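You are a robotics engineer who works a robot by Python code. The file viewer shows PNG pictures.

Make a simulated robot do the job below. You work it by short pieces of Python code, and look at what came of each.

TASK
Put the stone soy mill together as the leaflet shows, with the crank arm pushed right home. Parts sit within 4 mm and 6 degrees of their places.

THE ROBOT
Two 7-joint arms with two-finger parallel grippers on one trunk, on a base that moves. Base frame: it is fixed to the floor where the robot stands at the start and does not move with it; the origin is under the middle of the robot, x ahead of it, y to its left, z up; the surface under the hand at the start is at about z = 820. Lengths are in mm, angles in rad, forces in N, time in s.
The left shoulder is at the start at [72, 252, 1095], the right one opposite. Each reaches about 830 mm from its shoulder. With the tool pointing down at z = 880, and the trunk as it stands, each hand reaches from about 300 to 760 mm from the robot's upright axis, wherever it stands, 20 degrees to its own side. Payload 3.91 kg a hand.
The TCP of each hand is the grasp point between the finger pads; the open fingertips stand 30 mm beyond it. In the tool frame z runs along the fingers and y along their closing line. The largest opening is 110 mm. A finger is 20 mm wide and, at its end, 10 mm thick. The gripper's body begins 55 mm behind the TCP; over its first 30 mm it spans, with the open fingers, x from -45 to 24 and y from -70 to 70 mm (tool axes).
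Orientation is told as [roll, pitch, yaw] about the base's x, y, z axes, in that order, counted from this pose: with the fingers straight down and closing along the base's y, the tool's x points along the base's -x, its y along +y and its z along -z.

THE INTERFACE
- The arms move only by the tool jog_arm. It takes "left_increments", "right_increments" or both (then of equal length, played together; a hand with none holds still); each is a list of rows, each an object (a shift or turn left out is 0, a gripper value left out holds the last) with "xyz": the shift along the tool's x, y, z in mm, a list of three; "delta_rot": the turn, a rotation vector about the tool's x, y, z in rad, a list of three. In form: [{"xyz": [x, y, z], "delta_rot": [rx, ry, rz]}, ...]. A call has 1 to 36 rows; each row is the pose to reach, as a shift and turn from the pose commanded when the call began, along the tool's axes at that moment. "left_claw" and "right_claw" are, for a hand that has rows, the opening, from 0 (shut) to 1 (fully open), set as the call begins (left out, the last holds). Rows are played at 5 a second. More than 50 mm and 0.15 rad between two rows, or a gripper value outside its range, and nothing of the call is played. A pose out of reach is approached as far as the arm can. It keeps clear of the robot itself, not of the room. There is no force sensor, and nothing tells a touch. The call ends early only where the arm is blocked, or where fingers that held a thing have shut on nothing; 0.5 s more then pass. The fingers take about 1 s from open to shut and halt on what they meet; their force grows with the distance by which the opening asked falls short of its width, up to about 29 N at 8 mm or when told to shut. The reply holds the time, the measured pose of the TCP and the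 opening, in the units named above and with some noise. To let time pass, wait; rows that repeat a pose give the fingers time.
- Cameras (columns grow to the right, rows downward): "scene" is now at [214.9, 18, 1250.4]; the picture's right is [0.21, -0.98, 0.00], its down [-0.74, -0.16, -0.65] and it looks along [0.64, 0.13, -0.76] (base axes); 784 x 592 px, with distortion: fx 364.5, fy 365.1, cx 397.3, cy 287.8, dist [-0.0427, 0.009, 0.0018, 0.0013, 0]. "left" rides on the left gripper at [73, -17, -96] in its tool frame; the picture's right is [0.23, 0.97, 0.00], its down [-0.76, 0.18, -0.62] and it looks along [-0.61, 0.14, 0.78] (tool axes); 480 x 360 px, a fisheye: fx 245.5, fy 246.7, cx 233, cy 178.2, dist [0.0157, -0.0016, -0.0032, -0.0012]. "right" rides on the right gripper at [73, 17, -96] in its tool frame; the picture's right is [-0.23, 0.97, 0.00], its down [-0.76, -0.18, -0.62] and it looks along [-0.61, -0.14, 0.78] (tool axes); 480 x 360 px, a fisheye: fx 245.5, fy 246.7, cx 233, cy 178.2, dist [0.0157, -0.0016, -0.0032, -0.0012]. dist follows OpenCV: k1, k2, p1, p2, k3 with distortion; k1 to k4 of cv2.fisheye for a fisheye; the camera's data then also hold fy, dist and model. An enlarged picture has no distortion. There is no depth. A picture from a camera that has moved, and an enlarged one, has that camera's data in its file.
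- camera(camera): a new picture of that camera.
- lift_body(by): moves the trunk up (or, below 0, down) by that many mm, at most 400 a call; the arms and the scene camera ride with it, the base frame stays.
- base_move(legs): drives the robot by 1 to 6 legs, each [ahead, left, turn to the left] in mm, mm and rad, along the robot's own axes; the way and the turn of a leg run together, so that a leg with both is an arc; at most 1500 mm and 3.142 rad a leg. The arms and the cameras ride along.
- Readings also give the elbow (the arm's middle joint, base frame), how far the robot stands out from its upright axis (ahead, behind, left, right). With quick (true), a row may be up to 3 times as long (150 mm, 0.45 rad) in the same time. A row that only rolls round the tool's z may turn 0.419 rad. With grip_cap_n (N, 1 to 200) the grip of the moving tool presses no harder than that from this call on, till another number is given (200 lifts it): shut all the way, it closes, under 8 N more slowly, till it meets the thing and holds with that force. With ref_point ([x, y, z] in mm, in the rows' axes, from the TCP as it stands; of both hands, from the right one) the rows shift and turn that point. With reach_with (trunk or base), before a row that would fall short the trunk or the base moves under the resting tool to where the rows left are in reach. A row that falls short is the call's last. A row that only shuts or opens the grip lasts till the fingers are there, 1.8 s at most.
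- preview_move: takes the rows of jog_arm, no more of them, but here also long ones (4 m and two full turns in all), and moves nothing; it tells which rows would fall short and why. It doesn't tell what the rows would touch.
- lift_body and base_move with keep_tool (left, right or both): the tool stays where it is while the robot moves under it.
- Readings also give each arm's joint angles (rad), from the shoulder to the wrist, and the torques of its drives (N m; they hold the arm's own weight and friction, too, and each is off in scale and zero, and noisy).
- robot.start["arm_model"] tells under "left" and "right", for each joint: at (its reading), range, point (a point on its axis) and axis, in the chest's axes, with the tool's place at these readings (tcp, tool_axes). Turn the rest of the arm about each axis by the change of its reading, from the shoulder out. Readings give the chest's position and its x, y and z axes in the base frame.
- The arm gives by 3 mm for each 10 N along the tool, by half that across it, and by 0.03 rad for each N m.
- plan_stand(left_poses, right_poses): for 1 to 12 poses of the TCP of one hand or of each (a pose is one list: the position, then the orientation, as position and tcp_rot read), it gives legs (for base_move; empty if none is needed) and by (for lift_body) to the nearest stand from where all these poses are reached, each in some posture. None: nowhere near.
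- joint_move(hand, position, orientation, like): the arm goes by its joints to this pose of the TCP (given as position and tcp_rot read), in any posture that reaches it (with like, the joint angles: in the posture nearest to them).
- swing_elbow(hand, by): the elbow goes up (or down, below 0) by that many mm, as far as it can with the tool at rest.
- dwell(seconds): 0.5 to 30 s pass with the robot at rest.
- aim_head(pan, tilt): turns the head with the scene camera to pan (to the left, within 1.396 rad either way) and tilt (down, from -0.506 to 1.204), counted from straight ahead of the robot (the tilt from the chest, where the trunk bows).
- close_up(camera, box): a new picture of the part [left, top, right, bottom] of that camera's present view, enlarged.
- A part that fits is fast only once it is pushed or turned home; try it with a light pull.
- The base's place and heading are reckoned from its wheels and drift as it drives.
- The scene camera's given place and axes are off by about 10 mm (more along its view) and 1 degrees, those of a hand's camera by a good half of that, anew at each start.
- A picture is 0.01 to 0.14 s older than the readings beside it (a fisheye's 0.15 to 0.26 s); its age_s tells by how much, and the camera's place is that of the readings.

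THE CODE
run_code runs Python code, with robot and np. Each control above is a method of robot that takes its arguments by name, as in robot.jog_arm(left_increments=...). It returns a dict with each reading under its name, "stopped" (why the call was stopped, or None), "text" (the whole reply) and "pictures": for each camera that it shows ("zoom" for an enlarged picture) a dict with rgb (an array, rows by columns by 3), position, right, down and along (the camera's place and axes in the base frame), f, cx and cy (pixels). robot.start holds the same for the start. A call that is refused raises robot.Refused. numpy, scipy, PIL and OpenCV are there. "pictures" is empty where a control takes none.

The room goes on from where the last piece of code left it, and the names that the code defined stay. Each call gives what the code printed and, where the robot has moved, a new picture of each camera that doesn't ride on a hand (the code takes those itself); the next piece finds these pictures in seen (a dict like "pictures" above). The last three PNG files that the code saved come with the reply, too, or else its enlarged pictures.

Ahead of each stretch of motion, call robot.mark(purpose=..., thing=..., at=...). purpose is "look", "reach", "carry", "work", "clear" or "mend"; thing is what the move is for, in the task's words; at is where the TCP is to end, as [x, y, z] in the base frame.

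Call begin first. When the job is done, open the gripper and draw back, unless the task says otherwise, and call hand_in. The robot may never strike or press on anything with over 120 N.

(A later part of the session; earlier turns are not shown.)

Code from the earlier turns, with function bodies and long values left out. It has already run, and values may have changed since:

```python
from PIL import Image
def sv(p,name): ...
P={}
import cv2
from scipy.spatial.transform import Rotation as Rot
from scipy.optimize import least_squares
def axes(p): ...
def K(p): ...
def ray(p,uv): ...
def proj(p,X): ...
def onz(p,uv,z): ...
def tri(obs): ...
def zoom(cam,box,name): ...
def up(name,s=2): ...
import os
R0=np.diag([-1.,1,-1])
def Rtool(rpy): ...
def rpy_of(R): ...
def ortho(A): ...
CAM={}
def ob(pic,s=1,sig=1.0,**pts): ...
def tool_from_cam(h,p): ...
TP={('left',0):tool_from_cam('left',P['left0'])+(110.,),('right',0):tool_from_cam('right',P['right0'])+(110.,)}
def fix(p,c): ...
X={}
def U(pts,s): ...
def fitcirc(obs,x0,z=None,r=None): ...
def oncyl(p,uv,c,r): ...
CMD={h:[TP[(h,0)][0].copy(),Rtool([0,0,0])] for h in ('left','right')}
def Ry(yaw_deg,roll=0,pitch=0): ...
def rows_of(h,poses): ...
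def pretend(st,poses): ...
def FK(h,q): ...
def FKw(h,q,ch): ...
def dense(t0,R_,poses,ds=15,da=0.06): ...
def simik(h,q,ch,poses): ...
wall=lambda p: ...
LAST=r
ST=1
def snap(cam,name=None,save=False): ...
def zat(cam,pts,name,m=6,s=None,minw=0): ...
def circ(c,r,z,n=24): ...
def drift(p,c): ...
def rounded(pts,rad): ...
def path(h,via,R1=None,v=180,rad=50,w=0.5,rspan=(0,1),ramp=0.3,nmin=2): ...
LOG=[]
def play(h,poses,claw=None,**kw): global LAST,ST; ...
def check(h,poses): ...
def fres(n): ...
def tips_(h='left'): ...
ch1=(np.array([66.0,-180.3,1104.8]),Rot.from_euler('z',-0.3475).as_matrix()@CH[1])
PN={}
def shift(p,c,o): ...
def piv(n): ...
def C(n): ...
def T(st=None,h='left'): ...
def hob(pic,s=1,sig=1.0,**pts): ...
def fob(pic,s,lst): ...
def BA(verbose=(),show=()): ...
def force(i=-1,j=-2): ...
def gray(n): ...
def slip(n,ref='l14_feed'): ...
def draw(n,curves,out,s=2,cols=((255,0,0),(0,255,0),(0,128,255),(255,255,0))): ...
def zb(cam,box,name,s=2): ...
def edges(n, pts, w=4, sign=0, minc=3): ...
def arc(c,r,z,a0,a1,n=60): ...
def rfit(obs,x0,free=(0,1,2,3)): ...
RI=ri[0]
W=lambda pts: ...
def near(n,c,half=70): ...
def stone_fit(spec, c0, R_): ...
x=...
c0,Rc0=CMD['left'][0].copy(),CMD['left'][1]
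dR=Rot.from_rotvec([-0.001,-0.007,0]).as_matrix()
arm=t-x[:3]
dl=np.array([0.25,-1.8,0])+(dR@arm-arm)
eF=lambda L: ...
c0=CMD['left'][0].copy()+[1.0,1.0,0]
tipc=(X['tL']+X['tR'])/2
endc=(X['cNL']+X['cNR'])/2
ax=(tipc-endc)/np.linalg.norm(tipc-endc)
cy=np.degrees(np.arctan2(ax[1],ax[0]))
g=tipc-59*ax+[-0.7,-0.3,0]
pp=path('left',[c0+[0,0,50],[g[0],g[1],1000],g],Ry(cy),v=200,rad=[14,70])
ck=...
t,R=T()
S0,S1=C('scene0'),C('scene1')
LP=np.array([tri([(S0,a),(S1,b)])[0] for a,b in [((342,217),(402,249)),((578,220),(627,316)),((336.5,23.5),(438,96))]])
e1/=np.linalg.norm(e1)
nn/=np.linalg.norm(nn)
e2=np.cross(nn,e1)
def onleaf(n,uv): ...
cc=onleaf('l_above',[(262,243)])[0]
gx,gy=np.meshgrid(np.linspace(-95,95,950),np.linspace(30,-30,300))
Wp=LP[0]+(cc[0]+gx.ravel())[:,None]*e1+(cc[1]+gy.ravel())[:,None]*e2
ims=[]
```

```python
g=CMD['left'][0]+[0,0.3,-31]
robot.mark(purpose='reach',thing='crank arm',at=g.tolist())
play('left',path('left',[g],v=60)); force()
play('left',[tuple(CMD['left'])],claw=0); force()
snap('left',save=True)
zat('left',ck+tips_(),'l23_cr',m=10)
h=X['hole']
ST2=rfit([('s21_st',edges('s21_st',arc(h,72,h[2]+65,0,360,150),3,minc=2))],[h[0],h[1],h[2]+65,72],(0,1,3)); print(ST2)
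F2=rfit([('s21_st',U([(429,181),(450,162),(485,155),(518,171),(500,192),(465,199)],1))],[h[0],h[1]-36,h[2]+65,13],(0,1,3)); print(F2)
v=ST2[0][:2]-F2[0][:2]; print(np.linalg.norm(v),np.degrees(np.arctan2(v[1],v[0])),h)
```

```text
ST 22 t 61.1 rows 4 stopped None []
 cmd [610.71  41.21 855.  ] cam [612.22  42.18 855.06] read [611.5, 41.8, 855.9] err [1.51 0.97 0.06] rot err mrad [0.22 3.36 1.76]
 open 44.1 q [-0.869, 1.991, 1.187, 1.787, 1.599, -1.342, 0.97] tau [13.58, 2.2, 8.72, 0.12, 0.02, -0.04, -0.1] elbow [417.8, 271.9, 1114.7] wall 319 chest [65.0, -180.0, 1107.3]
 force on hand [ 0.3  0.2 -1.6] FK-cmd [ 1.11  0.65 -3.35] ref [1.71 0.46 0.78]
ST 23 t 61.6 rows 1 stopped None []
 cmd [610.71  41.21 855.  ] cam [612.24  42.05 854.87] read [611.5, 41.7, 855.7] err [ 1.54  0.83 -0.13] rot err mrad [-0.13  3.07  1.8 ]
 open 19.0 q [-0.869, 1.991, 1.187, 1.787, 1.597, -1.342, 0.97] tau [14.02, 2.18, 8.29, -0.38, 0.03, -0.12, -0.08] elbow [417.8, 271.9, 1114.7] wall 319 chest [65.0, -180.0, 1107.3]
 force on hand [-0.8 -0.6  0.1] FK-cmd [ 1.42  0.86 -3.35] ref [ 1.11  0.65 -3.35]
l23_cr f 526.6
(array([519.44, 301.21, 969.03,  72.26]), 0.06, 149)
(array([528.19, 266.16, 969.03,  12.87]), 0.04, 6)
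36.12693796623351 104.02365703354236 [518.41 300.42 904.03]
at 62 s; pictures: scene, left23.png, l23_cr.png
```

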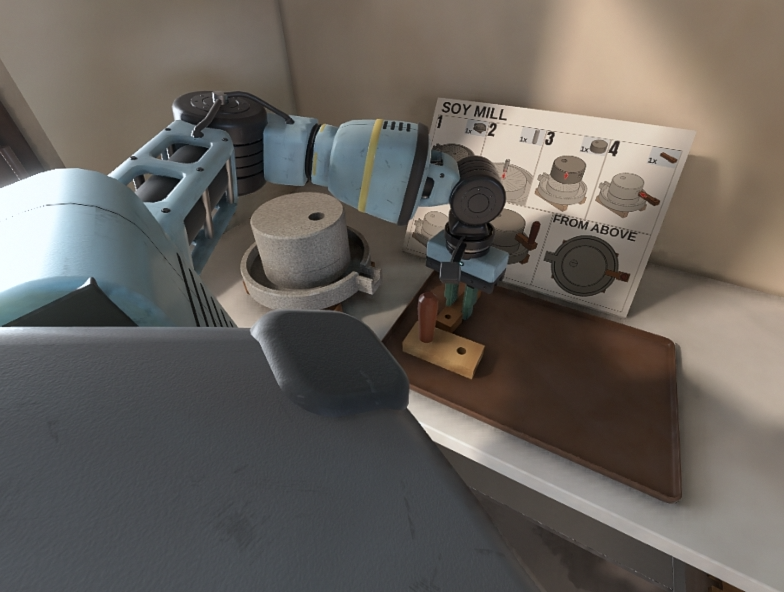

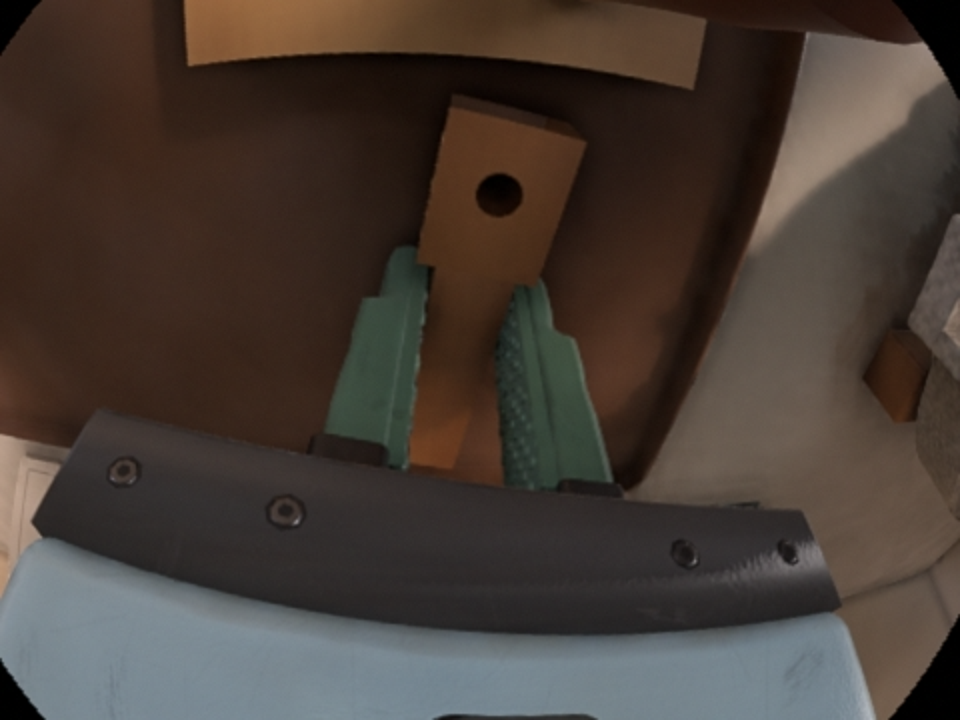

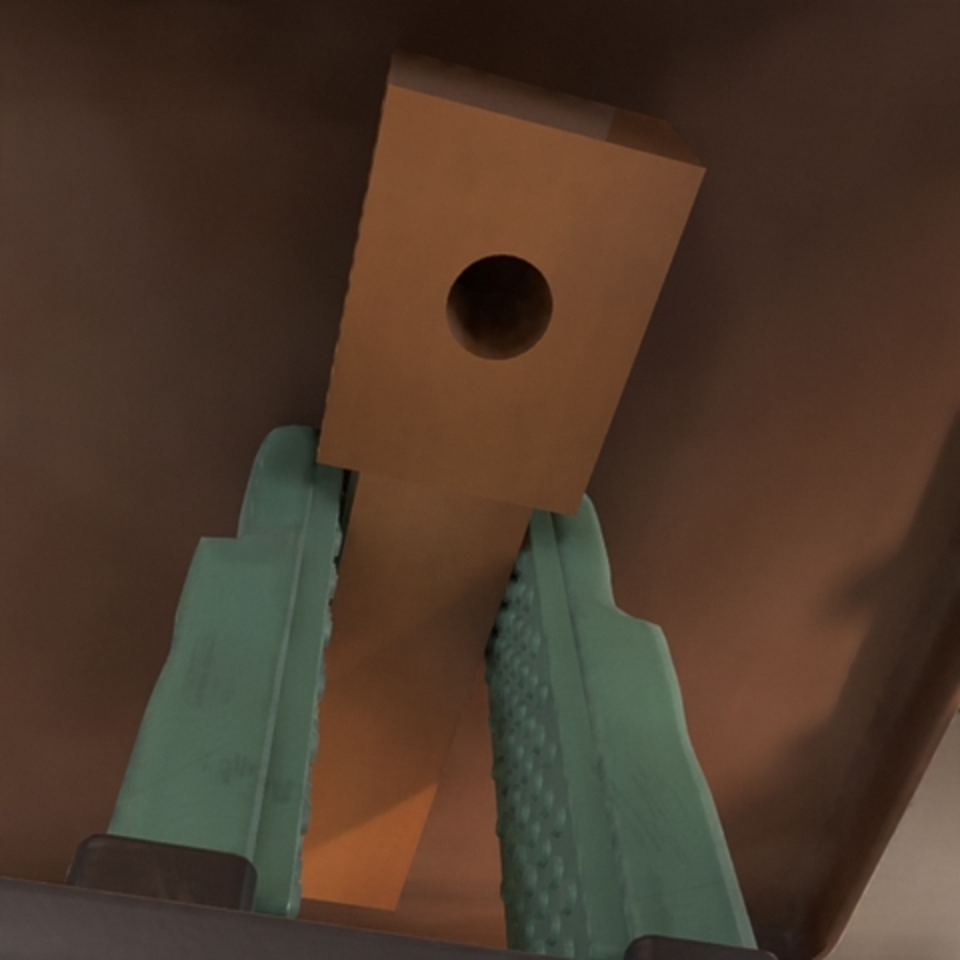

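```python
CR={'cNR':(-112,-15,10),'cNL':(-112,15,10),'cFR':(-74,-15,10),'cFL':(-74,15,10),'ch':(-95,0,10),'tL':(0,10,10),'tR':(0,-10,10)}
def crank_pose(n,pts,x0):
    def f(x): return (proj(C(n),x[:3]+Rot.from_euler('xyz',x[3:]/1000).apply([CR[k] for k in pts]))-U(list(pts.values()),2)).ravel()
    s=least_squares(f,np.array(x0,float)); print(' crank fit',s.x,'res',np.abs(s.fun).max().round(2)); return s.x[:3],Rot.from_euler('xyz',s.x[3:]/1000).as_matrix()
ob('left23',2,0.5,BFR=(189,66),BFL=(694,89)); BA([],['left23'])
t,R=T(); ct,cR=crank_pose('l23_cr',dict(cNR=(388,83),cNL=(706,168),cFR=(316,461),cFL=(576,515),ch=(499.5,308),tL=(397,910)),[670,41,833,0,0,0])
CT=(R.T@(ct-t),R.T@cR); print(CT[0],1000*Rot.from_matrix(R0@CT[1]).as_rotvec(),'tool',t,rpy_of(R)*1000)
ang=103.3; ur=np.array([np.cos(np.radians(ang)),np.sin(np.radians(ang)),0]); Ri=Ry(ang-180)
pre=h+ur*145; pre[2]=968
g=pre+Ri[:,1]*60+[0,0,30]
c0=CMD['left'][0].copy()
pp=path('left',[[c0[0],c0[1],1022],[g[0]+10,g[1]-40,1022],g],Ri,v=190,rad=[90,20],rspan=(0.15,0.95),w=0.6)
print(g,[round(p[0][2]) for p in pp if 200<p[0][1]<440])
if check('left',pp):
    robot.mark(purpose='carry',thing='crank arm',at=pre.tolist())
    play('left',pp)
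    snap('left',save=True)
    so=h+ur*75+[0,0,41]
    zat('left',[so+Ri[:,1]*a+[0,0,b] for a in (-16,16) for b in (-16,26)],'l24_so',m=6)
```

```text
cost 84.5 568 left [ 0.68 -0.68  3.31 -3.7   1.31 -0.69] [0.21 0.4  0.47 1.76 1.31 0.91] finger [ 9.73  0.92 29.92]
left23 BFR,BFL [ 0.07 -0.45 -0.48  0.33]
 crank fit [670.42  41.7  833.15   7.04   2.23   4.04] res 0.43
[-58.71   0.18  21.61] [ 7.16 -0.67  0.77] tool [611.77  41.32 854.93] [-0.13  2.91  3.27]
[543.44 455.34 998.  ] [1022, 1022, 1022, 1022, 1022, 1022, 1020, 1011]
every row is in reach
ST 24 t 66.1 rows 21 stopped None []
 cmd [543.44 455.34 998.  ] cam [543.58 456.04 996.97] read [543.8, 456.8, 997.7] err [ 0.14  0.71 -1.03] rot err mrad [-1.05 -3.06  5.22]
 open 19.0 q [-0.426, 1.422, 1.403, 1.206, 1.316, -1.951, -1.543] tau [5.03, 12.06, 6.97, 2.16, 0.09, -0.08, 0.0] elbow [269.2, 366.4, 1081.7] wall 202 chest [64.6, -181.0, 1107.1]
l24_so f 1566.4
at 66 s; pictures: scene, left24.png, l24_so.png
```

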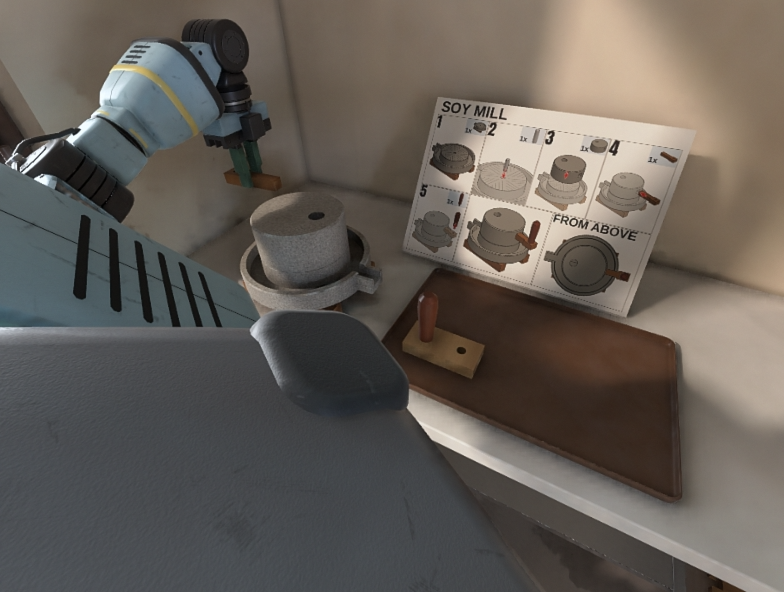

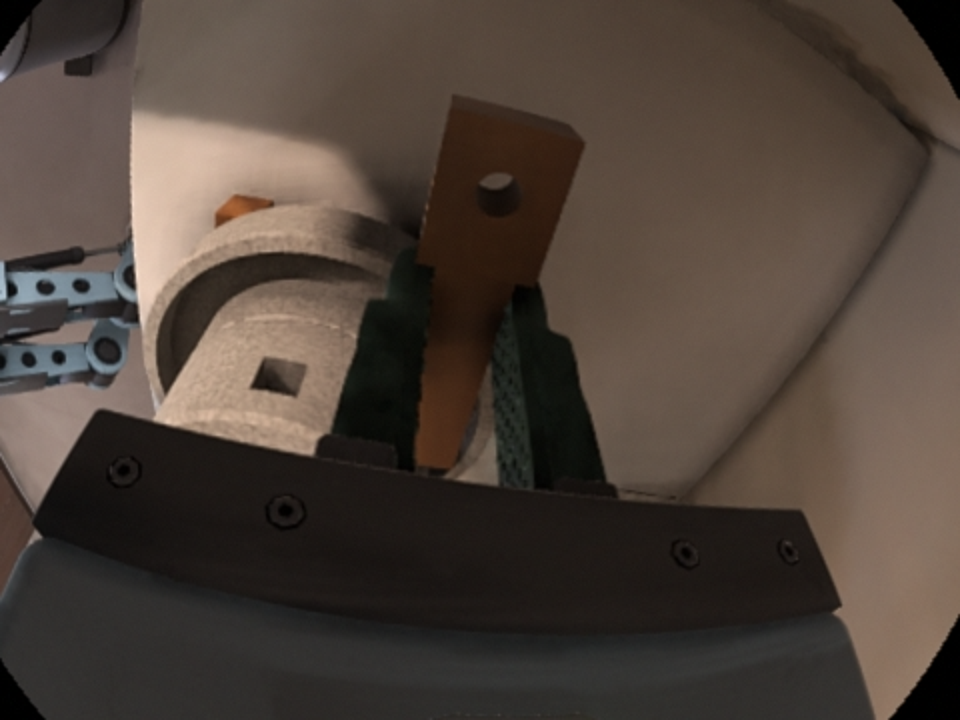

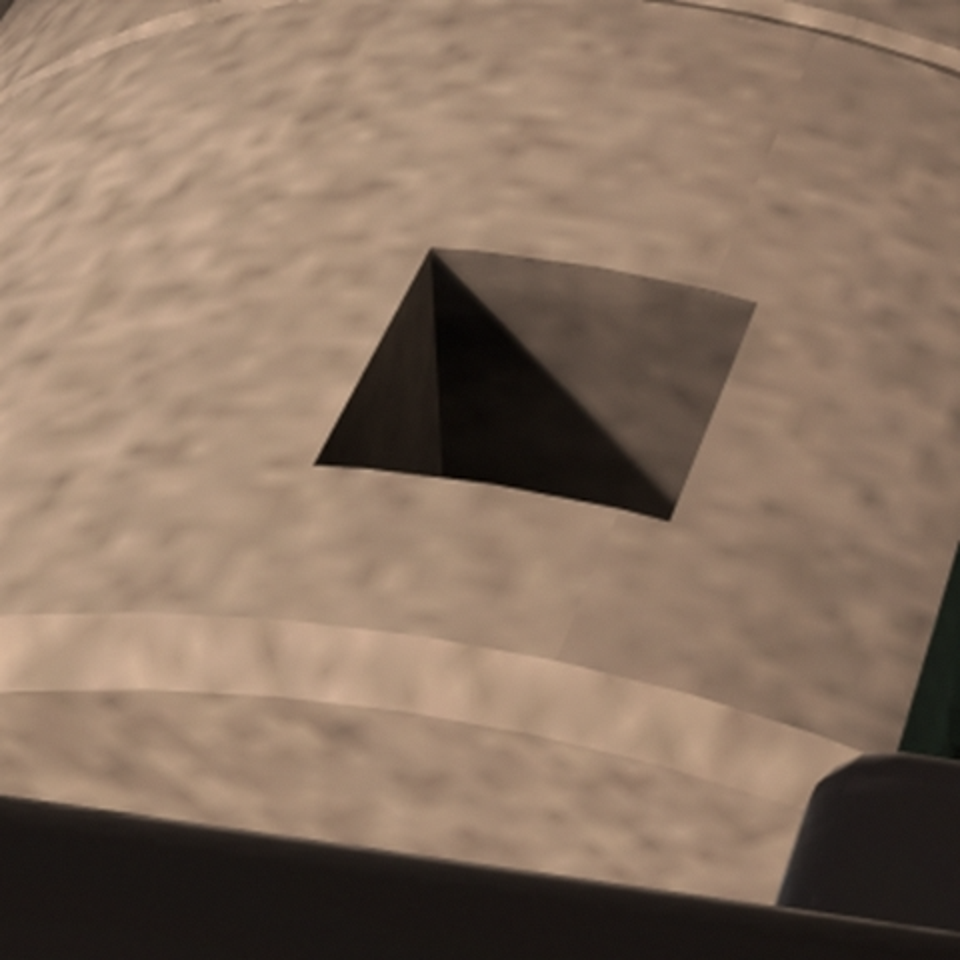

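```python
zb('left',[65,92,205,232],'l24_st')
t,R=T()
def crankW(t,R,pts=None): return t+(CT[0]+np.array(list(CR.values()) if pts is None else pts)@CT[1].T)@R.T
zat('left',crankW(t,R),'l24_cr',m=10)
zat('scene',np.r_[crankW(t,R),crankW(t,R)-[0,0,20]],'s24_cr',m=8)
zoom('scene',[215,155,385,315],'s24_st'); CAM['s24_st']=('scene1',ST); os.remove('s24_st.png')
q=oncyl(C('l24_so'),U([(432,247),(757,303),(670,521),(313,464)],2),h[:2],75); print(q,np.degrees(np.arctan2(*(q[:,:2]-h[:2]).T[::-1])))
```

```text
l24_cr f 526.9
s24_cr f 3681.8
[[490.15 369.89 933.07]
 [510.03 374.95 933.41]
 [510.01 374.95 953.77]
 [490.   369.83 953.51]] [112.14  96.42  96.43 112.26]
at 66 s; pictures: l24_st.png, l24_cr.png, s24_cr.png
```

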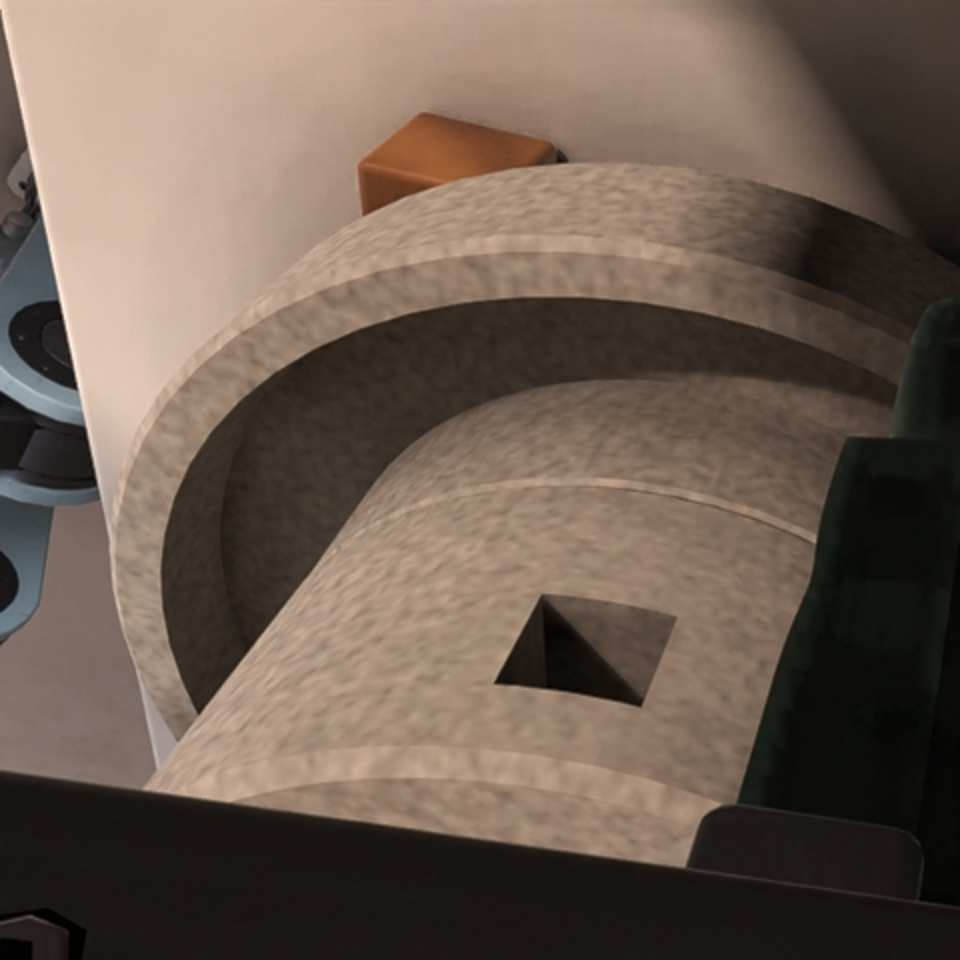

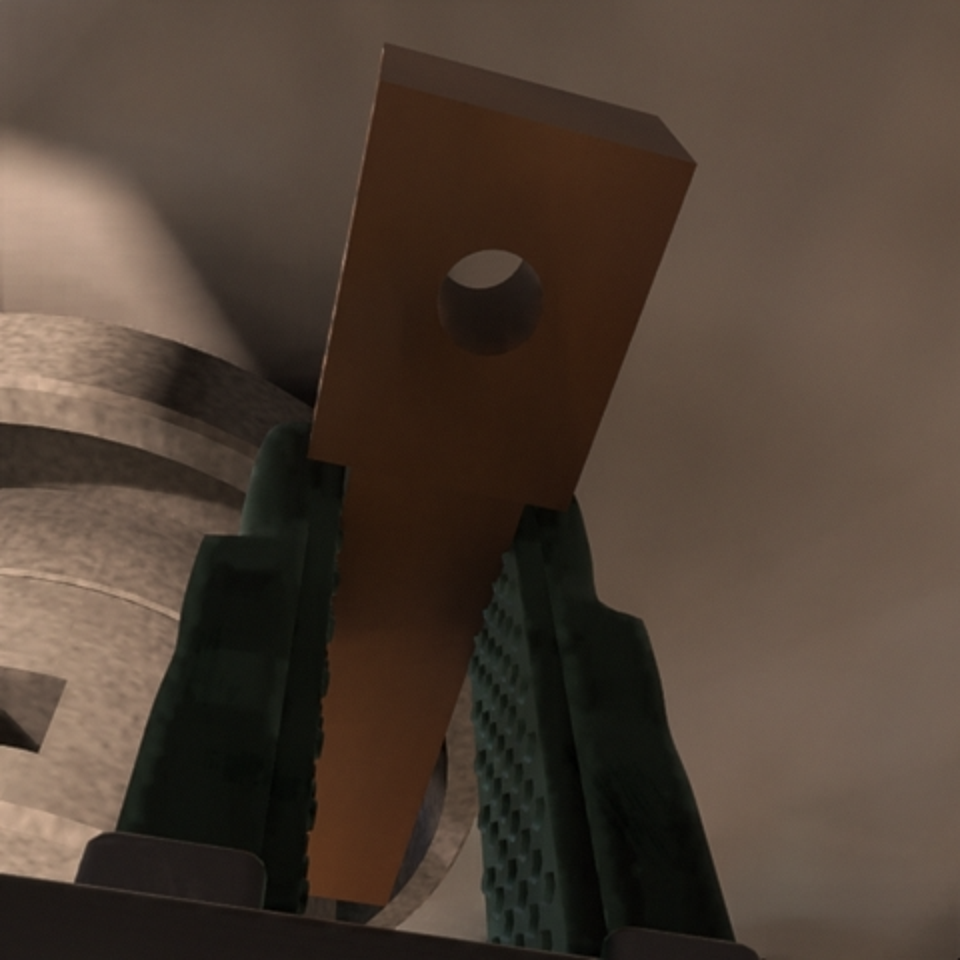

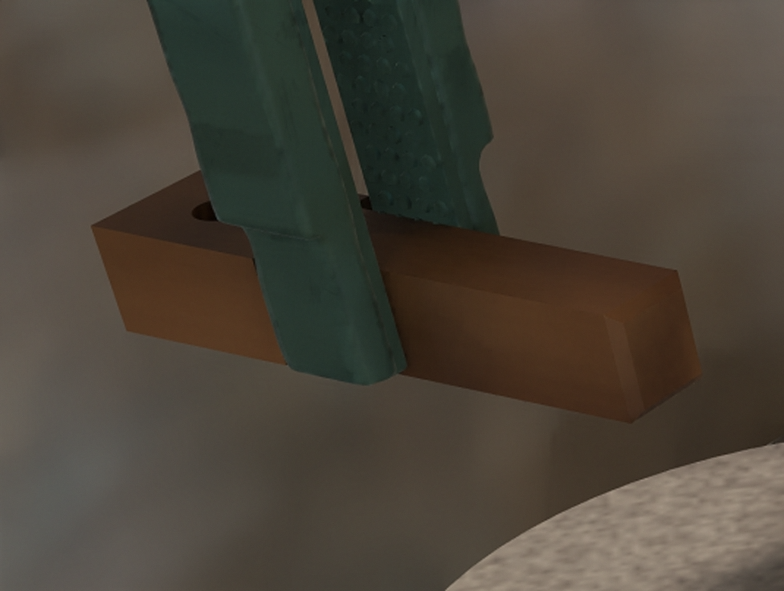

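```python
def bright(n,s=1,gm=0.6):
    im=(255*(P[n]['rgb']/255.)**gm).astype('uint8'); Image.fromarray(cv2.resize(im,None,fx=s,fy=s,interpolation=cv2.INTER_CUBIC)).save(n+'.png')
tipbox=[(a,b,c) for a in (-8,4) for b in (-10,10) for c in (-10,10)]
zat('scene',crankW(t,R,tipbox),'s24_tip',m=4); bright('s24_tip')
zat('left',crankW(t,R,[(0,10,10),(0,-10,10)]),'l24_tip',m=12); bright('l24_tip',2)
```

```text
s24_tip f 5377.9
l24_tip f 1790.6
at 66 s; pictures: s24_tip.png, l24_tip.png
```

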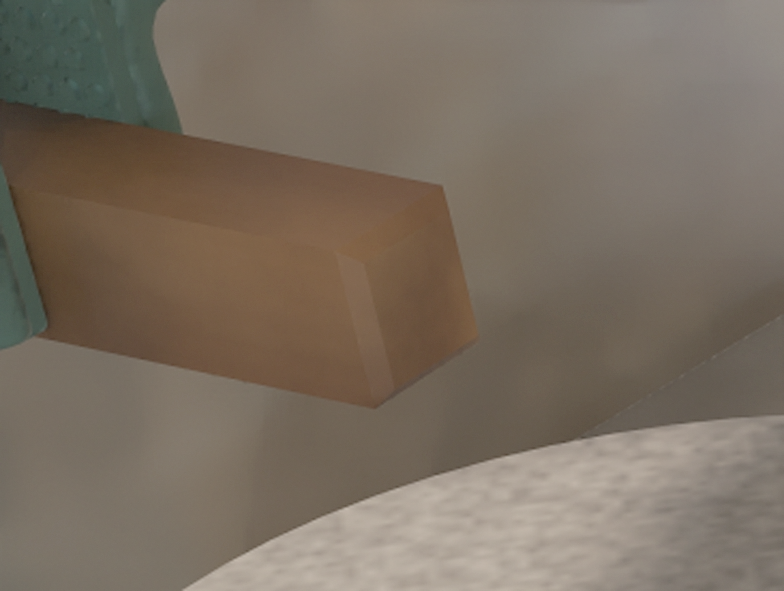

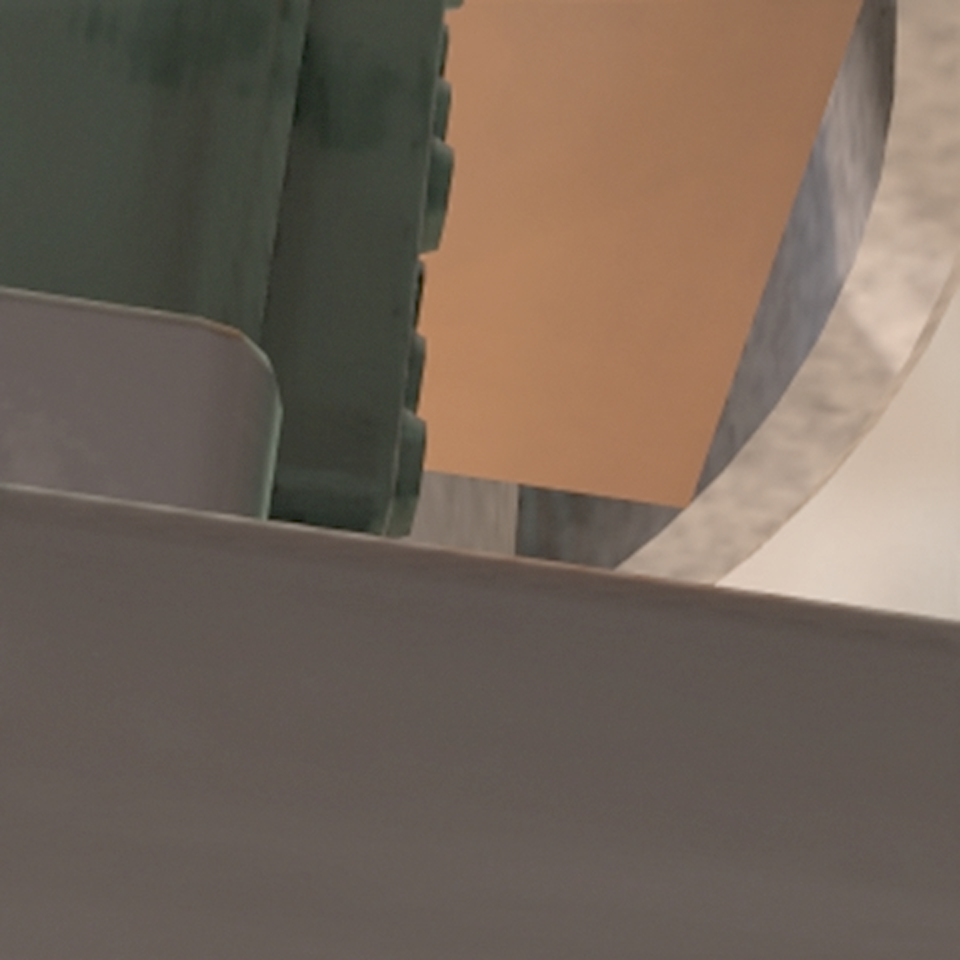

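```python
RI=rfit([(n,edges(n,arc(RI,RI[3],RI[2],-60,265,120),3,minc=6)) for n in ['l_base','s_base','s1_base','l1_base','left5']],RI)[0]; print(RI,h)
CR.update(cNRb=(-112,-15,-10),cNLb=(-112,15,-10),tRb=(0,-10,-10))
Z0=h[2]
G=dict(c=h[:2].copy(),so=np.array([104.3,943.3,20.6]),ct=np.r_[CT[0],1000*Rot.from_matrix(R0@CT[1]).as_rotvec()])
EO=[];PO=[]
def cdef(k,c): return {'rim':(RI[:2],RI[3],RI[2]),'top':(c,72.05,Z0+65),'cham':(c,75,Z0+62),'bot':(c,75,Z0)}[k]
def sock(c,so):
    a=np.radians(so[0]); u=np.array([np.cos(a),np.sin(a),0]); v=np.array([u[1],-u[0],0]); w=so[2]/2; m=np.r_[c,so[1]]+u*np.sqrt(75**2-w*w)
    return {'sBR':m-v*w-[0,0,w],'sBL':m+v*w-[0,0,w],'sTL':m+v*w+[0,0,w],'sTR':m-v*w+[0,0,w],'feed':np.r_[c,Z0+65]-36.2*u}
def local(free_ct=True):
    sts=sorted({CAM[o[0]] for o in EO+PO}); n0=6*len(sts)
    def unpack(v):
        for i,s_ in enumerate(sts): PN[s_]=v[6*i:6*i+6]
        G['c'],G['so'],G['ct']=v[n0:n0+2],v[n0+2:n0+5],v[n0+5:]
    def f(v,det=False):
        unpack(v); out=[]; Q={o[0]:None for o in EO+PO}; Q={n:C(n) for n in Q}; sk=sock(G['c'],G['so'])
        for n,k,uv in EO:
            c,r_,z=cdef(k,G['c']); out.append((np.linalg.norm(onz(Q[n],uv,z)[:,:2]-c,axis=1)-r_)/0.15*np.sqrt(min(1,8/len(uv))))
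        for n,k,uv in PO:
            if k in sk: Wp=sk[k]
            else:
                t,R=T(CAM[n][1]); Wp=t+R@(G['ct'][:3]+R0@Rot.from_rotvec(G['ct'][3:]/1000).apply(CR[k]))
            out.append((proj(Q[n],Wp)[0]-uv)*np.dot(Wp-Q[n]['position'],Q[n]['along'])/Q[n]['f']/0.15)
        if det: return out
        for s_ in sts:
            out.append(PN[s_]/[1.2,1.2,1.2,1.5,1.5,1.5])
            if s_[0]=='left': out.append((TP[s_][0]+PN[s_][:3]-[L for L in LOG if L['st']==s_[1]][0]['r']['left_position'])/0.8)
        out.append((G['c']-h[:2])/1); out.append((G['ct']-ct0)/[.5,.3,.5,4,4,4])
        return np.concatenate(out)
    s=least_squares(f,np.r_[np.concatenate([PN.get(s_,np.zeros(6)) for s_ in sts]),G['c'],G['so'],G['ct']],loss='soft_l1',ftol=1e-5)
    o=f(s.x,True); print('cost',round(s.cost,1),[(a[0],a[1],round(float(np.sqrt(np.median(b**2))),1)) for a,b in zip(EO+PO,o)])
    print(G,{k:PN[k] for k in sts})
ct0=G['ct'].copy(); ct0[3]=2
def po(n,s,**pts):
    for k,uv in pts.items(): PO.append((n,k,U(uv,s)))
po('l24_so',2,sBR=(432,247),sBL=(757,303),sTL=(670,521),sTR=(313,464))
po('l24_cr',2,cNR=(379,80),cNL=(697,164),cFR=(307,458),cFL=(567,511),ch=(490.5,302.5),cNRb=(384,42),cNLb=(658,115))
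po('l24_tip',2,tL=(689,508)); po('s24_cr',1,cNR=(91,226),cNRb=(127,331)); po('s24_tip',1,tL=(443,185),tRb=(375,409),tR=(336,253))
EO+=[('l24_so','cham',U([(10,618),(180,615),(400,634),(560,660),(720,701),(850,747)],2)),('l24_so','top',U([(10,695),(170,691),(400,712),(600,749)],2)),
('l24_st','rim',edges('l24_st',arc(RI,RI[3],RI[2],80,200),5,minc=6)),('l24_so','bot',U([(30,90),(160,31),(800,29),(940,69)],2)),
('s24_st','top',edges('s24_st',arc(h,72,Z0+65,0,360,120),4,minc=2)),('s24_st','rim',edges('s24_st',arc(RI,RI[3],RI[2],-60,265,160),4,minc=6))]
local()
def tipW(st=None):
    t,R=T(st); Rc=R@R0@Rot.from_rotvec(G['ct'][3:]/1000).as_matrix(); return t+R@G['ct'][:3],Rc
print(tipW()[0],Rot.from_matrix(tipW()[1]).as_euler('xyz',degrees=True))
draw('l24_st',[arc(*cdef(k,G['c']),60,220,70) for k in ('rim','top','cham','bot')]+[np.array(list(sock(G['c'],G['so']).values()))],'o1.png')
```

```text
[518.57 300.2  889.41 101.71] [518.41 300.42 904.03]
cost 92.0 [('l24_so', 'cham', 0.3), ('l24_so', 'top', 0.9), ('l24_st', 'rim', 0.4), ('l24_so', 'bot', 4.2), ('s24_st', 'top', 0.3), ('s24_st', 'rim', 0.6), ('l24_so', 'sBR', 0.2), ('l24_so', 'sBL', 1.0), ('l24_so', 'sTL', 0.3), ('l24_so', 'sTR', 1.0), ('l24_cr', 'cNR', 0.5), ('l24_cr', 'cNL', 1.0), ('l24_cr', 'cFR', 0.8), ('l24_cr', 'cFL', 1.5), ('l24_cr', 'ch', 1.5), ('l24_cr', 'cNRb', 1.1), ('l24_cr', 'cNLb', 1.3), ('l24_tip', 'tL', 0.1), ('s24_cr', 'cNR', 0.9), ('s24_cr', 'cNRb', 0.9), ('s24_tip', 'tL', 0.4), ('s24_tip', 'tRb', 0.5), ('s24_tip', 'tR', 1.1)]
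{'c': array([519.02, 300.14]), 'so': array([104.37, 943.66,  20.4 ]), 'ct': array([-58.58,  -0.19,  21.07,   0.16,   5.5 ,  -0.45])} {('left', 24): array([ 0.74, -0.41, -1.12, -9.52,  0.95, -2.5 ]), ('scene1', 24): array([ 2.04,  0.23, -1.52,  0.9 ,  1.16,  1.76])}
[557.82 398.4  975.42] [ -0.01  -0.3  -76.57]
at 66 s; pictures: o1.png
```

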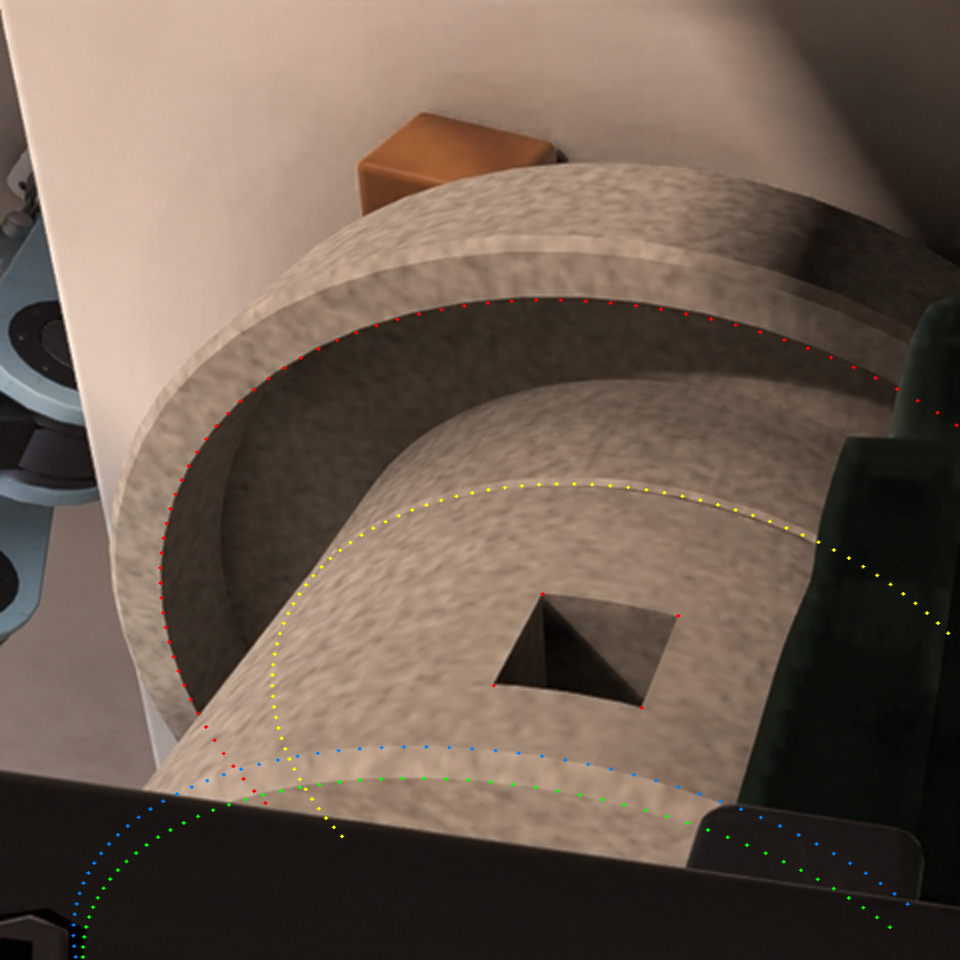

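```python
def tip_cmd(rr,z=None,ang=None):
    a=G['so'][0] if ang is None else ang; u=np.array([np.cos(np.radians(a)),np.sin(np.radians(a)),0])
    tg=np.r_[G['c'],G['so'][1] if z is None else z]+u*rr; Rg=Rot.from_euler('z',a-180,degrees=True).as_matrix()
    tw,Rw=tipW(); dR=Rg@Rw.T; t,R=T()
    return CMD['left'][0]+(tg+dR@(t-tw)-t),dR@CMD['left'][1],u
g,Rg,ur=tip_cmd(79.5,943.8); print(g,rpy_of(Rg))
robot.mark(purpose='carry',thing='crank arm',at=g.tolist())
play('left',path('left',[g+ur*4,g],Rg,v=70,rad=10))
def crank_pics():
    t,R=T(); s=str(ST)
    snap('left'); zb('left',[120,150,330,250],'l'+s+'_st')
    zat('left',crankW(t,R,[(0,10,10),(0,-10,10)]),'l'+s+'_tip',m=12); bright('l'+s+'_tip',2)
    zat('scene',np.r_[crankW(t,R),crankW(t,R)-[0,0,20],[t]],'s'+s+'_cr',m=8); bright('s'+s+'_cr')
    zoom('scene',[215,155,385,315],'s'+s+'_st'); CAM['s'+s+'_st']=('scene1',ST); os.remove('s'+s+'_st.png')
crank_pics()
```

```text
[484.   433.75 966.69] [ 0.    0.01 -1.32]
ST 25 t 68.1 rows 8 stopped None []
 cmd [484.   433.75 966.69] cam [483.18 434.46 966.68] read [483.0, 434.4, 967.7] err [-0.82  0.71 -0.01] rot err mrad [-1.05 -2.67 -1.74]
 open 19.0 q [-0.616, 1.199, 1.536, 1.543, 1.395, -1.927, -1.408] tau [1.97, 8.21, 7.62, 1.71, 0.05, -0.14, -0.09] elbow [198.7, 382.8, 1051.7] wall 175 chest [65.7, -180.8, 1103.2]
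l25_tip f 1790.6
s25_cr f 3531.2
at 68 s; pictures: scene, l25_st.png, l25_tip.png, s25_cr.png
```

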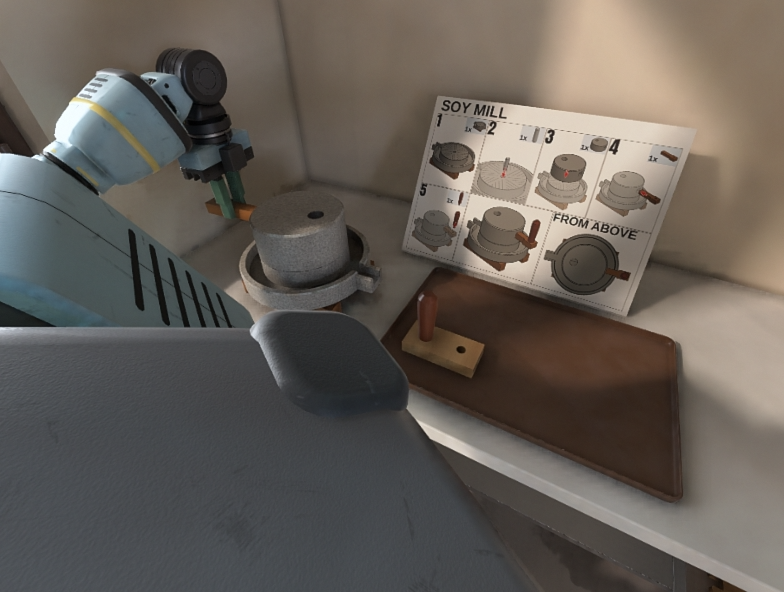

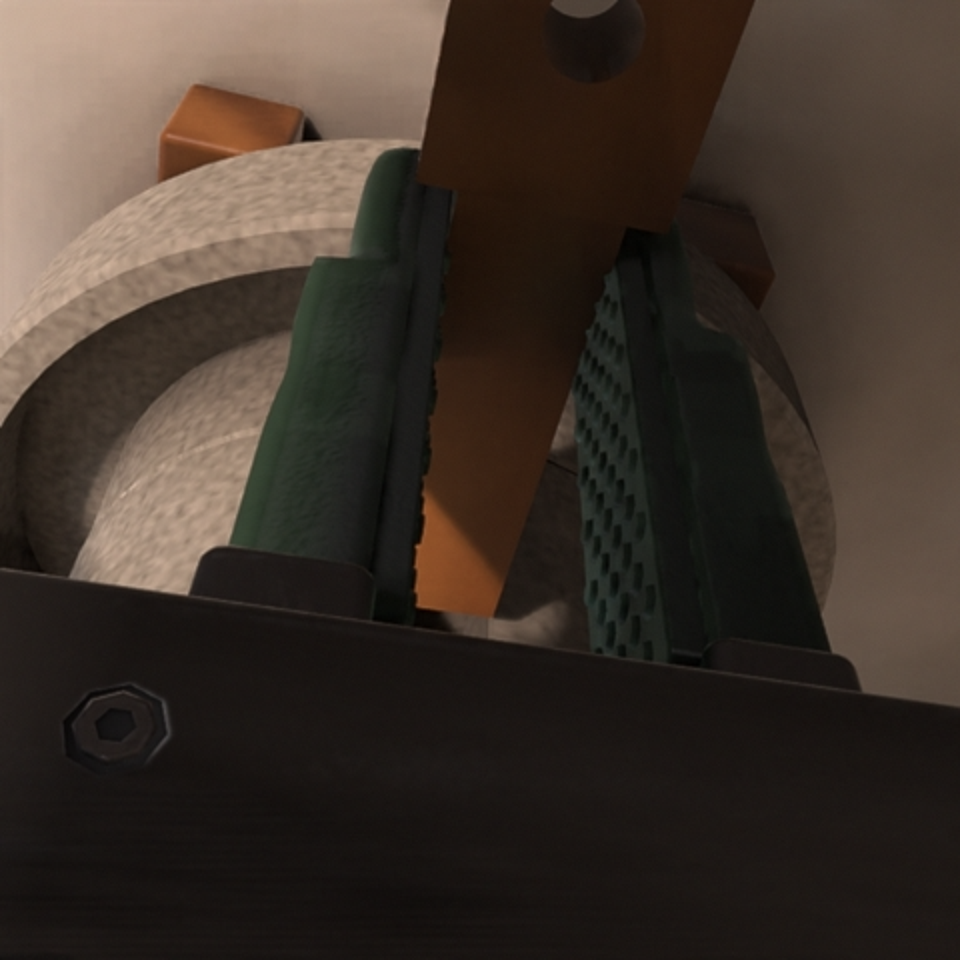

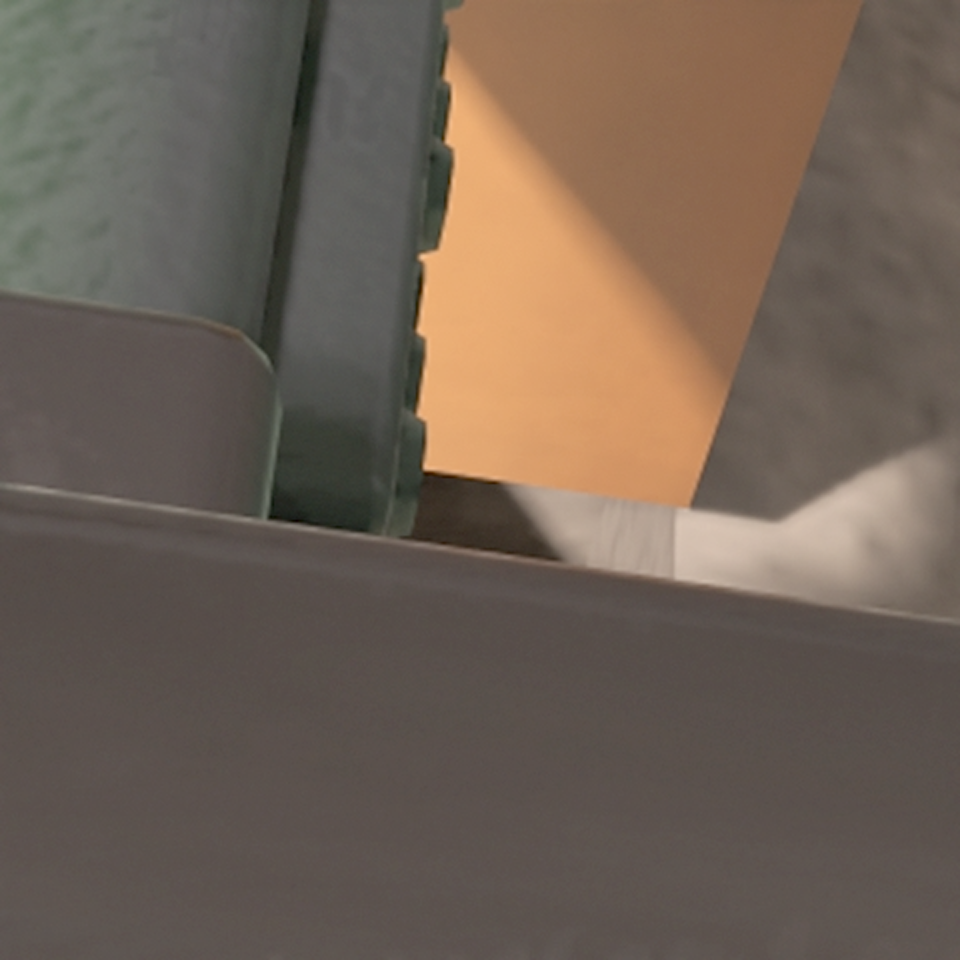

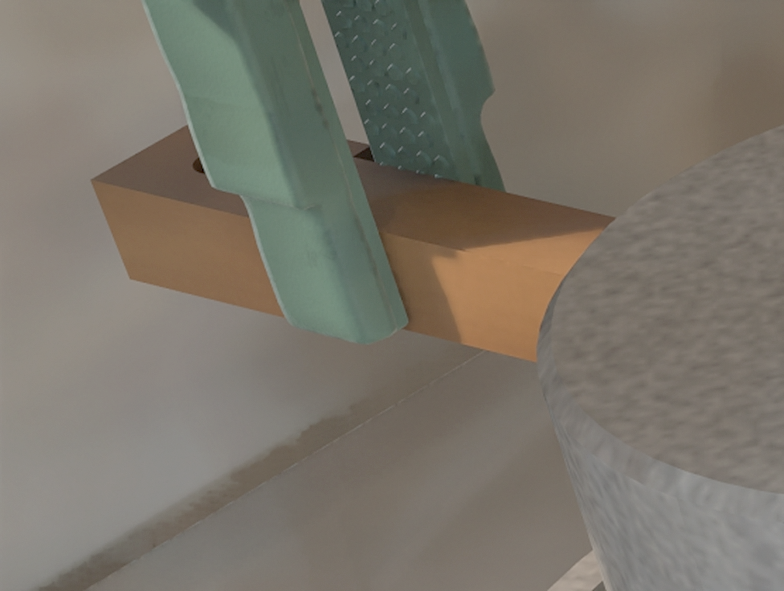

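```python
po('s25_cr',1,cNR=(91,180),cNRb=(131,280))
EO+=[('l25_st','rim',U([(15,410),(60,358),(120,317),(200,285),(300,267)],2)),('s25_st','top',edges('s25_st',arc(G['c'],72,Z0+65,0,360,120),4,minc=2)),('s25_st','rim',edges('s25_st',arc(RI,RI[3],RI[2],-60,265,160),4,minc=6))]
local()
def rel(st=None):
    tw,Rw=tipW(st); a=np.radians(G['so'][0]); u=np.array([np.cos(a),np.sin(a),0]); v=np.array([u[1],-u[0],0]); d_=tw-np.r_[G['c'],G['so'][1]]
    print('tip r %.2f lateral %.2f up %.2f'%(d_@u,d_@v,d_[2]),'angles',Rot.from_matrix(Rw).as_euler('xyz',degrees=True)-[0,0,G['so'][0]-180])
rel()
sk=sock(G['c'],G['so']); print((proj(C('l25_tip'),[sk['sTL'],sk['sBL']])+.5)*2-.5,'px/mm',2*1790/170)
tw,Rw=tipW(); print(proj(C('s25_cr'),[tw+Rw@p for p in [(-20,-10,-10),(-15,-10,-10),(-20,10,10),(-15,10,10)]]))
```

```text
cost 147.0 [('l24_so', 'cham', 0.5), ('l24_so', 'top', 1.1), ('l24_st', 'rim', 0.5), ('l24_so', 'bot', 5.1), ('s24_st', 'top', 0.2), ('s24_st', 'rim', 0.3), ('l25_st', 'rim', 0.9), ('s25_st', 'top', 0.3), ('s25_st', 'rim', 0.3), ('l24_so', 'sBR', 0.1), ('l24_so', 'sBL', 1.1), ('l24_so', 'sTL', 0.3), ('l24_so', 'sTR', 1.1), ('l24_cr', 'cNR', 0.4), ('l24_cr', 'cNL', 1.1), ('l24_cr', 'cFR', 0.9), ('l24_cr', 'cFL', 1.7), ('l24_cr', 'ch', 1.7), ('l24_cr', 'cNRb', 1.0), ('l24_cr', 'cNLb', 1.3), ('l24_tip', 'tL', 0.3), ('s24_cr', 'cNR', 1.8), ('s24_cr', 'cNRb', 1.8), ('s24_tip', 'tL', 0.5), ('s24_tip', 'tRb', 0.5), ('s24_tip', 'tR', 1.0), ('s25_cr', 'cNR', 0.6), ('s25_cr', 'cNRb', 1.2)]
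{'c': array([519.2 , 300.65]), 'so': array([104.45, 943.73,  20.38]), 'ct': array([-58.59,  -0.13,  21.04,   0.15,   5.78,   0.01])} {('left', 24): array([  0.76,   0.11,  -1.32, -11.73,   0.92,  -2.  ]), ('left', 25): array([ 1.04, -0.88, -1.73, -0.19,  0.39, -4.81]), ('scene1', 24): array([ 1.77,  0.29, -0.61, -0.05,  1.34,  1.7 ]), ('scene1', 25): array([ 1.59, -0.04, -1.28,  1.37,  0.99,  1.55])}
tip r 78.94 lateral -1.38 up -0.03 angles [ 0.13  0.53 -0.58]
[[704.16 576.51]
 [710.43 248.76]] px/mm 21.058823529411764
[[542.17 368.73]
 [564.49 374.51]
 [588.69 216.64]
 [611.09 222.04]]
at 68 s; pictures: none, as the robot has not moved
```

```python
LO=[('l25_tip','sTL','sBL',U([(676,510),(673,577)],2)),('s25_cr',(-40,-10,-10),(0,-10,-10),U([(412,331),(538,361)],1)),('s25_cr',(-40,10,10),(0,10,10),U([(508,193),(614,218)],1))]
def local():
    sts=sorted({CAM[o[0]] for o in EO+PO+LO}); n0=6*len(sts)
    def f(v,det=False):
        for i,s_ in enumerate(sts): PN[s_]=v[6*i:6*i+6]
        G['c'],G['so'],G['ct']=v[n0:n0+2],v[n0+2:n0+5],v[n0+5:n0+11]; bias=v[n0+11:]
        out=[]; Q={n:C(n) for n in {o[0] for o in EO+PO+LO}}; sk=sock(G['c'],G['so'])
        def Wk(n,k):
            if k in sk: return sk[k]
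            t,R=T(CAM[n][1]); return t+R@(G['ct'][:3]+R0@Rot.from_rotvec(G['ct'][3:]/1000).apply(CR.get(k,k)))
        for n,k,uv in EO:
            c,r_,z=cdef(k,G['c']); out.append((np.linalg.norm(onz(Q[n],uv,z)[:,:2]-c,axis=1)-r_)/0.3*np.sqrt(min(1,8/len(uv))))
        for n,k,uv in PO:
            Wp=Wk(n,k); out.append((proj(Q[n],Wp)[0]-uv)*np.dot(Wp-Q[n]['position'],Q[n]['along'])/Q[n]['f']/0.15)
        for n,a,b,uv in LO:
            A_,B_=Wk(n,a),Wk(n,b); o=Q[n]['position']; nr=np.cross(A_-o,B_-o); nr/=np.linalg.norm(nr); out.append(ray(Q[n],uv)@nr*np.linalg.norm(A_-o)/0.15)
        if det: return out
        for s_ in sts:
            out.append((PN[s_]-(np.r_[0,0,0,bias] if s_[0]=='left' else 0))/[1.2,1.2,1.2,1.5,1.5,1.5])
            if s_[0]=='left': out.append((TP[s_][0]+PN[s_][:3]-[L for L in LOG if L['st']==s_[1]][0]['r']['left_position'])/1.0)
        out+=[(G['c']-h[:2])/1,(G['ct']-ct0)/[.5,.3,.5,4,4,4],bias/4]
        return np.concatenate(out)
    s=least_squares(f,np.r_[np.concatenate([PN.get(s_,np.zeros(6)) for s_ in sts]),G['c'],G['so'],G['ct'],0,0,0],loss='soft_l1',f_scale=2,ftol=1e-5)
    o=f(s.x,True); print('cost',round(s.cost,1),[round(float(np.sqrt(np.median(b**2))),1) for b in o]); print(G,s.x[-3:])
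local(); rel()
```

```text
cost 75.6 [0.3, 0.6, 0.5, 1.5, 0.1, 0.3, 0.2, 0.3, 0.2, 0.3, 0.9, 0.4, 0.8, 0.3, 0.4, 0.0, 0.7, 1.0, 0.4, 0.5, 0.3, 0.8, 0.8, 0.3, 0.6, 1.3, 0.1, 1.1, 0.3, 1.3, 0.5]
{'c': array([518.99, 300.25]), 'so': array([104.33, 943.61,  20.41]), 'ct': array([-58.76,  -0.14,  21.3 ,   1.16,   1.14,  -0.57])} [-6.42  1.48 -3.88]
tip r 80.40 lateral -0.32 up 0.60 angles [ 0.02 -0.1  -0.51]
at 68 s; pictures: none, as the robot has not moved
```

```python
g0,Rg,ur=tip_cmd(78,943.8); IREF=len(LOG)-1
cmd_r=lambda rr:g0+ur*(rr-78)
robot.mark(purpose='work',thing='crank arm',at=cmd_r(40).tolist())
play('left',path('left',[g0,cmd_r(52)],Rg,v=22,rad=1,rspan=(0,0.15))); force(-1,IREF)
def cr_scene():
    t,R=T(); s=str(ST)
    zoom('scene',[215,155,385,315],'s'+s+'_st'); CAM['s'+s+'_st']=('scene1',ST)
    zb('left',[120,45,330,250],'l'+s+'_st')
    zat('scene',np.r_[crankW(t,R),crankW(t,R)-[0,0,20],[t]],'s'+s+'_cr',m=8); bright('s'+s+'_cr')
    print('tip r from readings',80.4+(np.array(LAST['left_position'])-LOG[IREF]['r']['left_position'])@ur,80.4+(LOG[-1]['t']-LOG[IREF]['t'])@ur)
cr_scene()
```

```text
ST 26 t 70.2 rows 10 stopped None []
 cmd [490.84 406.16 966.39] cam [490.81 407.29 965.07] read [490.8, 407.5, 965.5] err [-0.02  1.13 -1.32] rot err mrad [ 2.92  0.89 -2.37]
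 open 19.0 q [-0.686, 1.21, 1.55, 1.623, 1.447, -1.895, -1.297] tau [2.26, 7.17, 7.26, 1.37, 0.19, -0.33, -0.06] elbow [199.6, 378.9, 1067.7] wall 179 chest [65.6, -182.3, 1105.1]
 force on hand [ 1.8 -0.7  0.1] FK-cmd [ 0.92  1.01 -0.02] ref [0.87 0.83 1.55]
s26_cr f 3501.1
tip r from readings 52.406433606104514 52.183692587474525
at 70 s; pictures: scene, s26_st.png, l26_st.png, s26_cr.png
```

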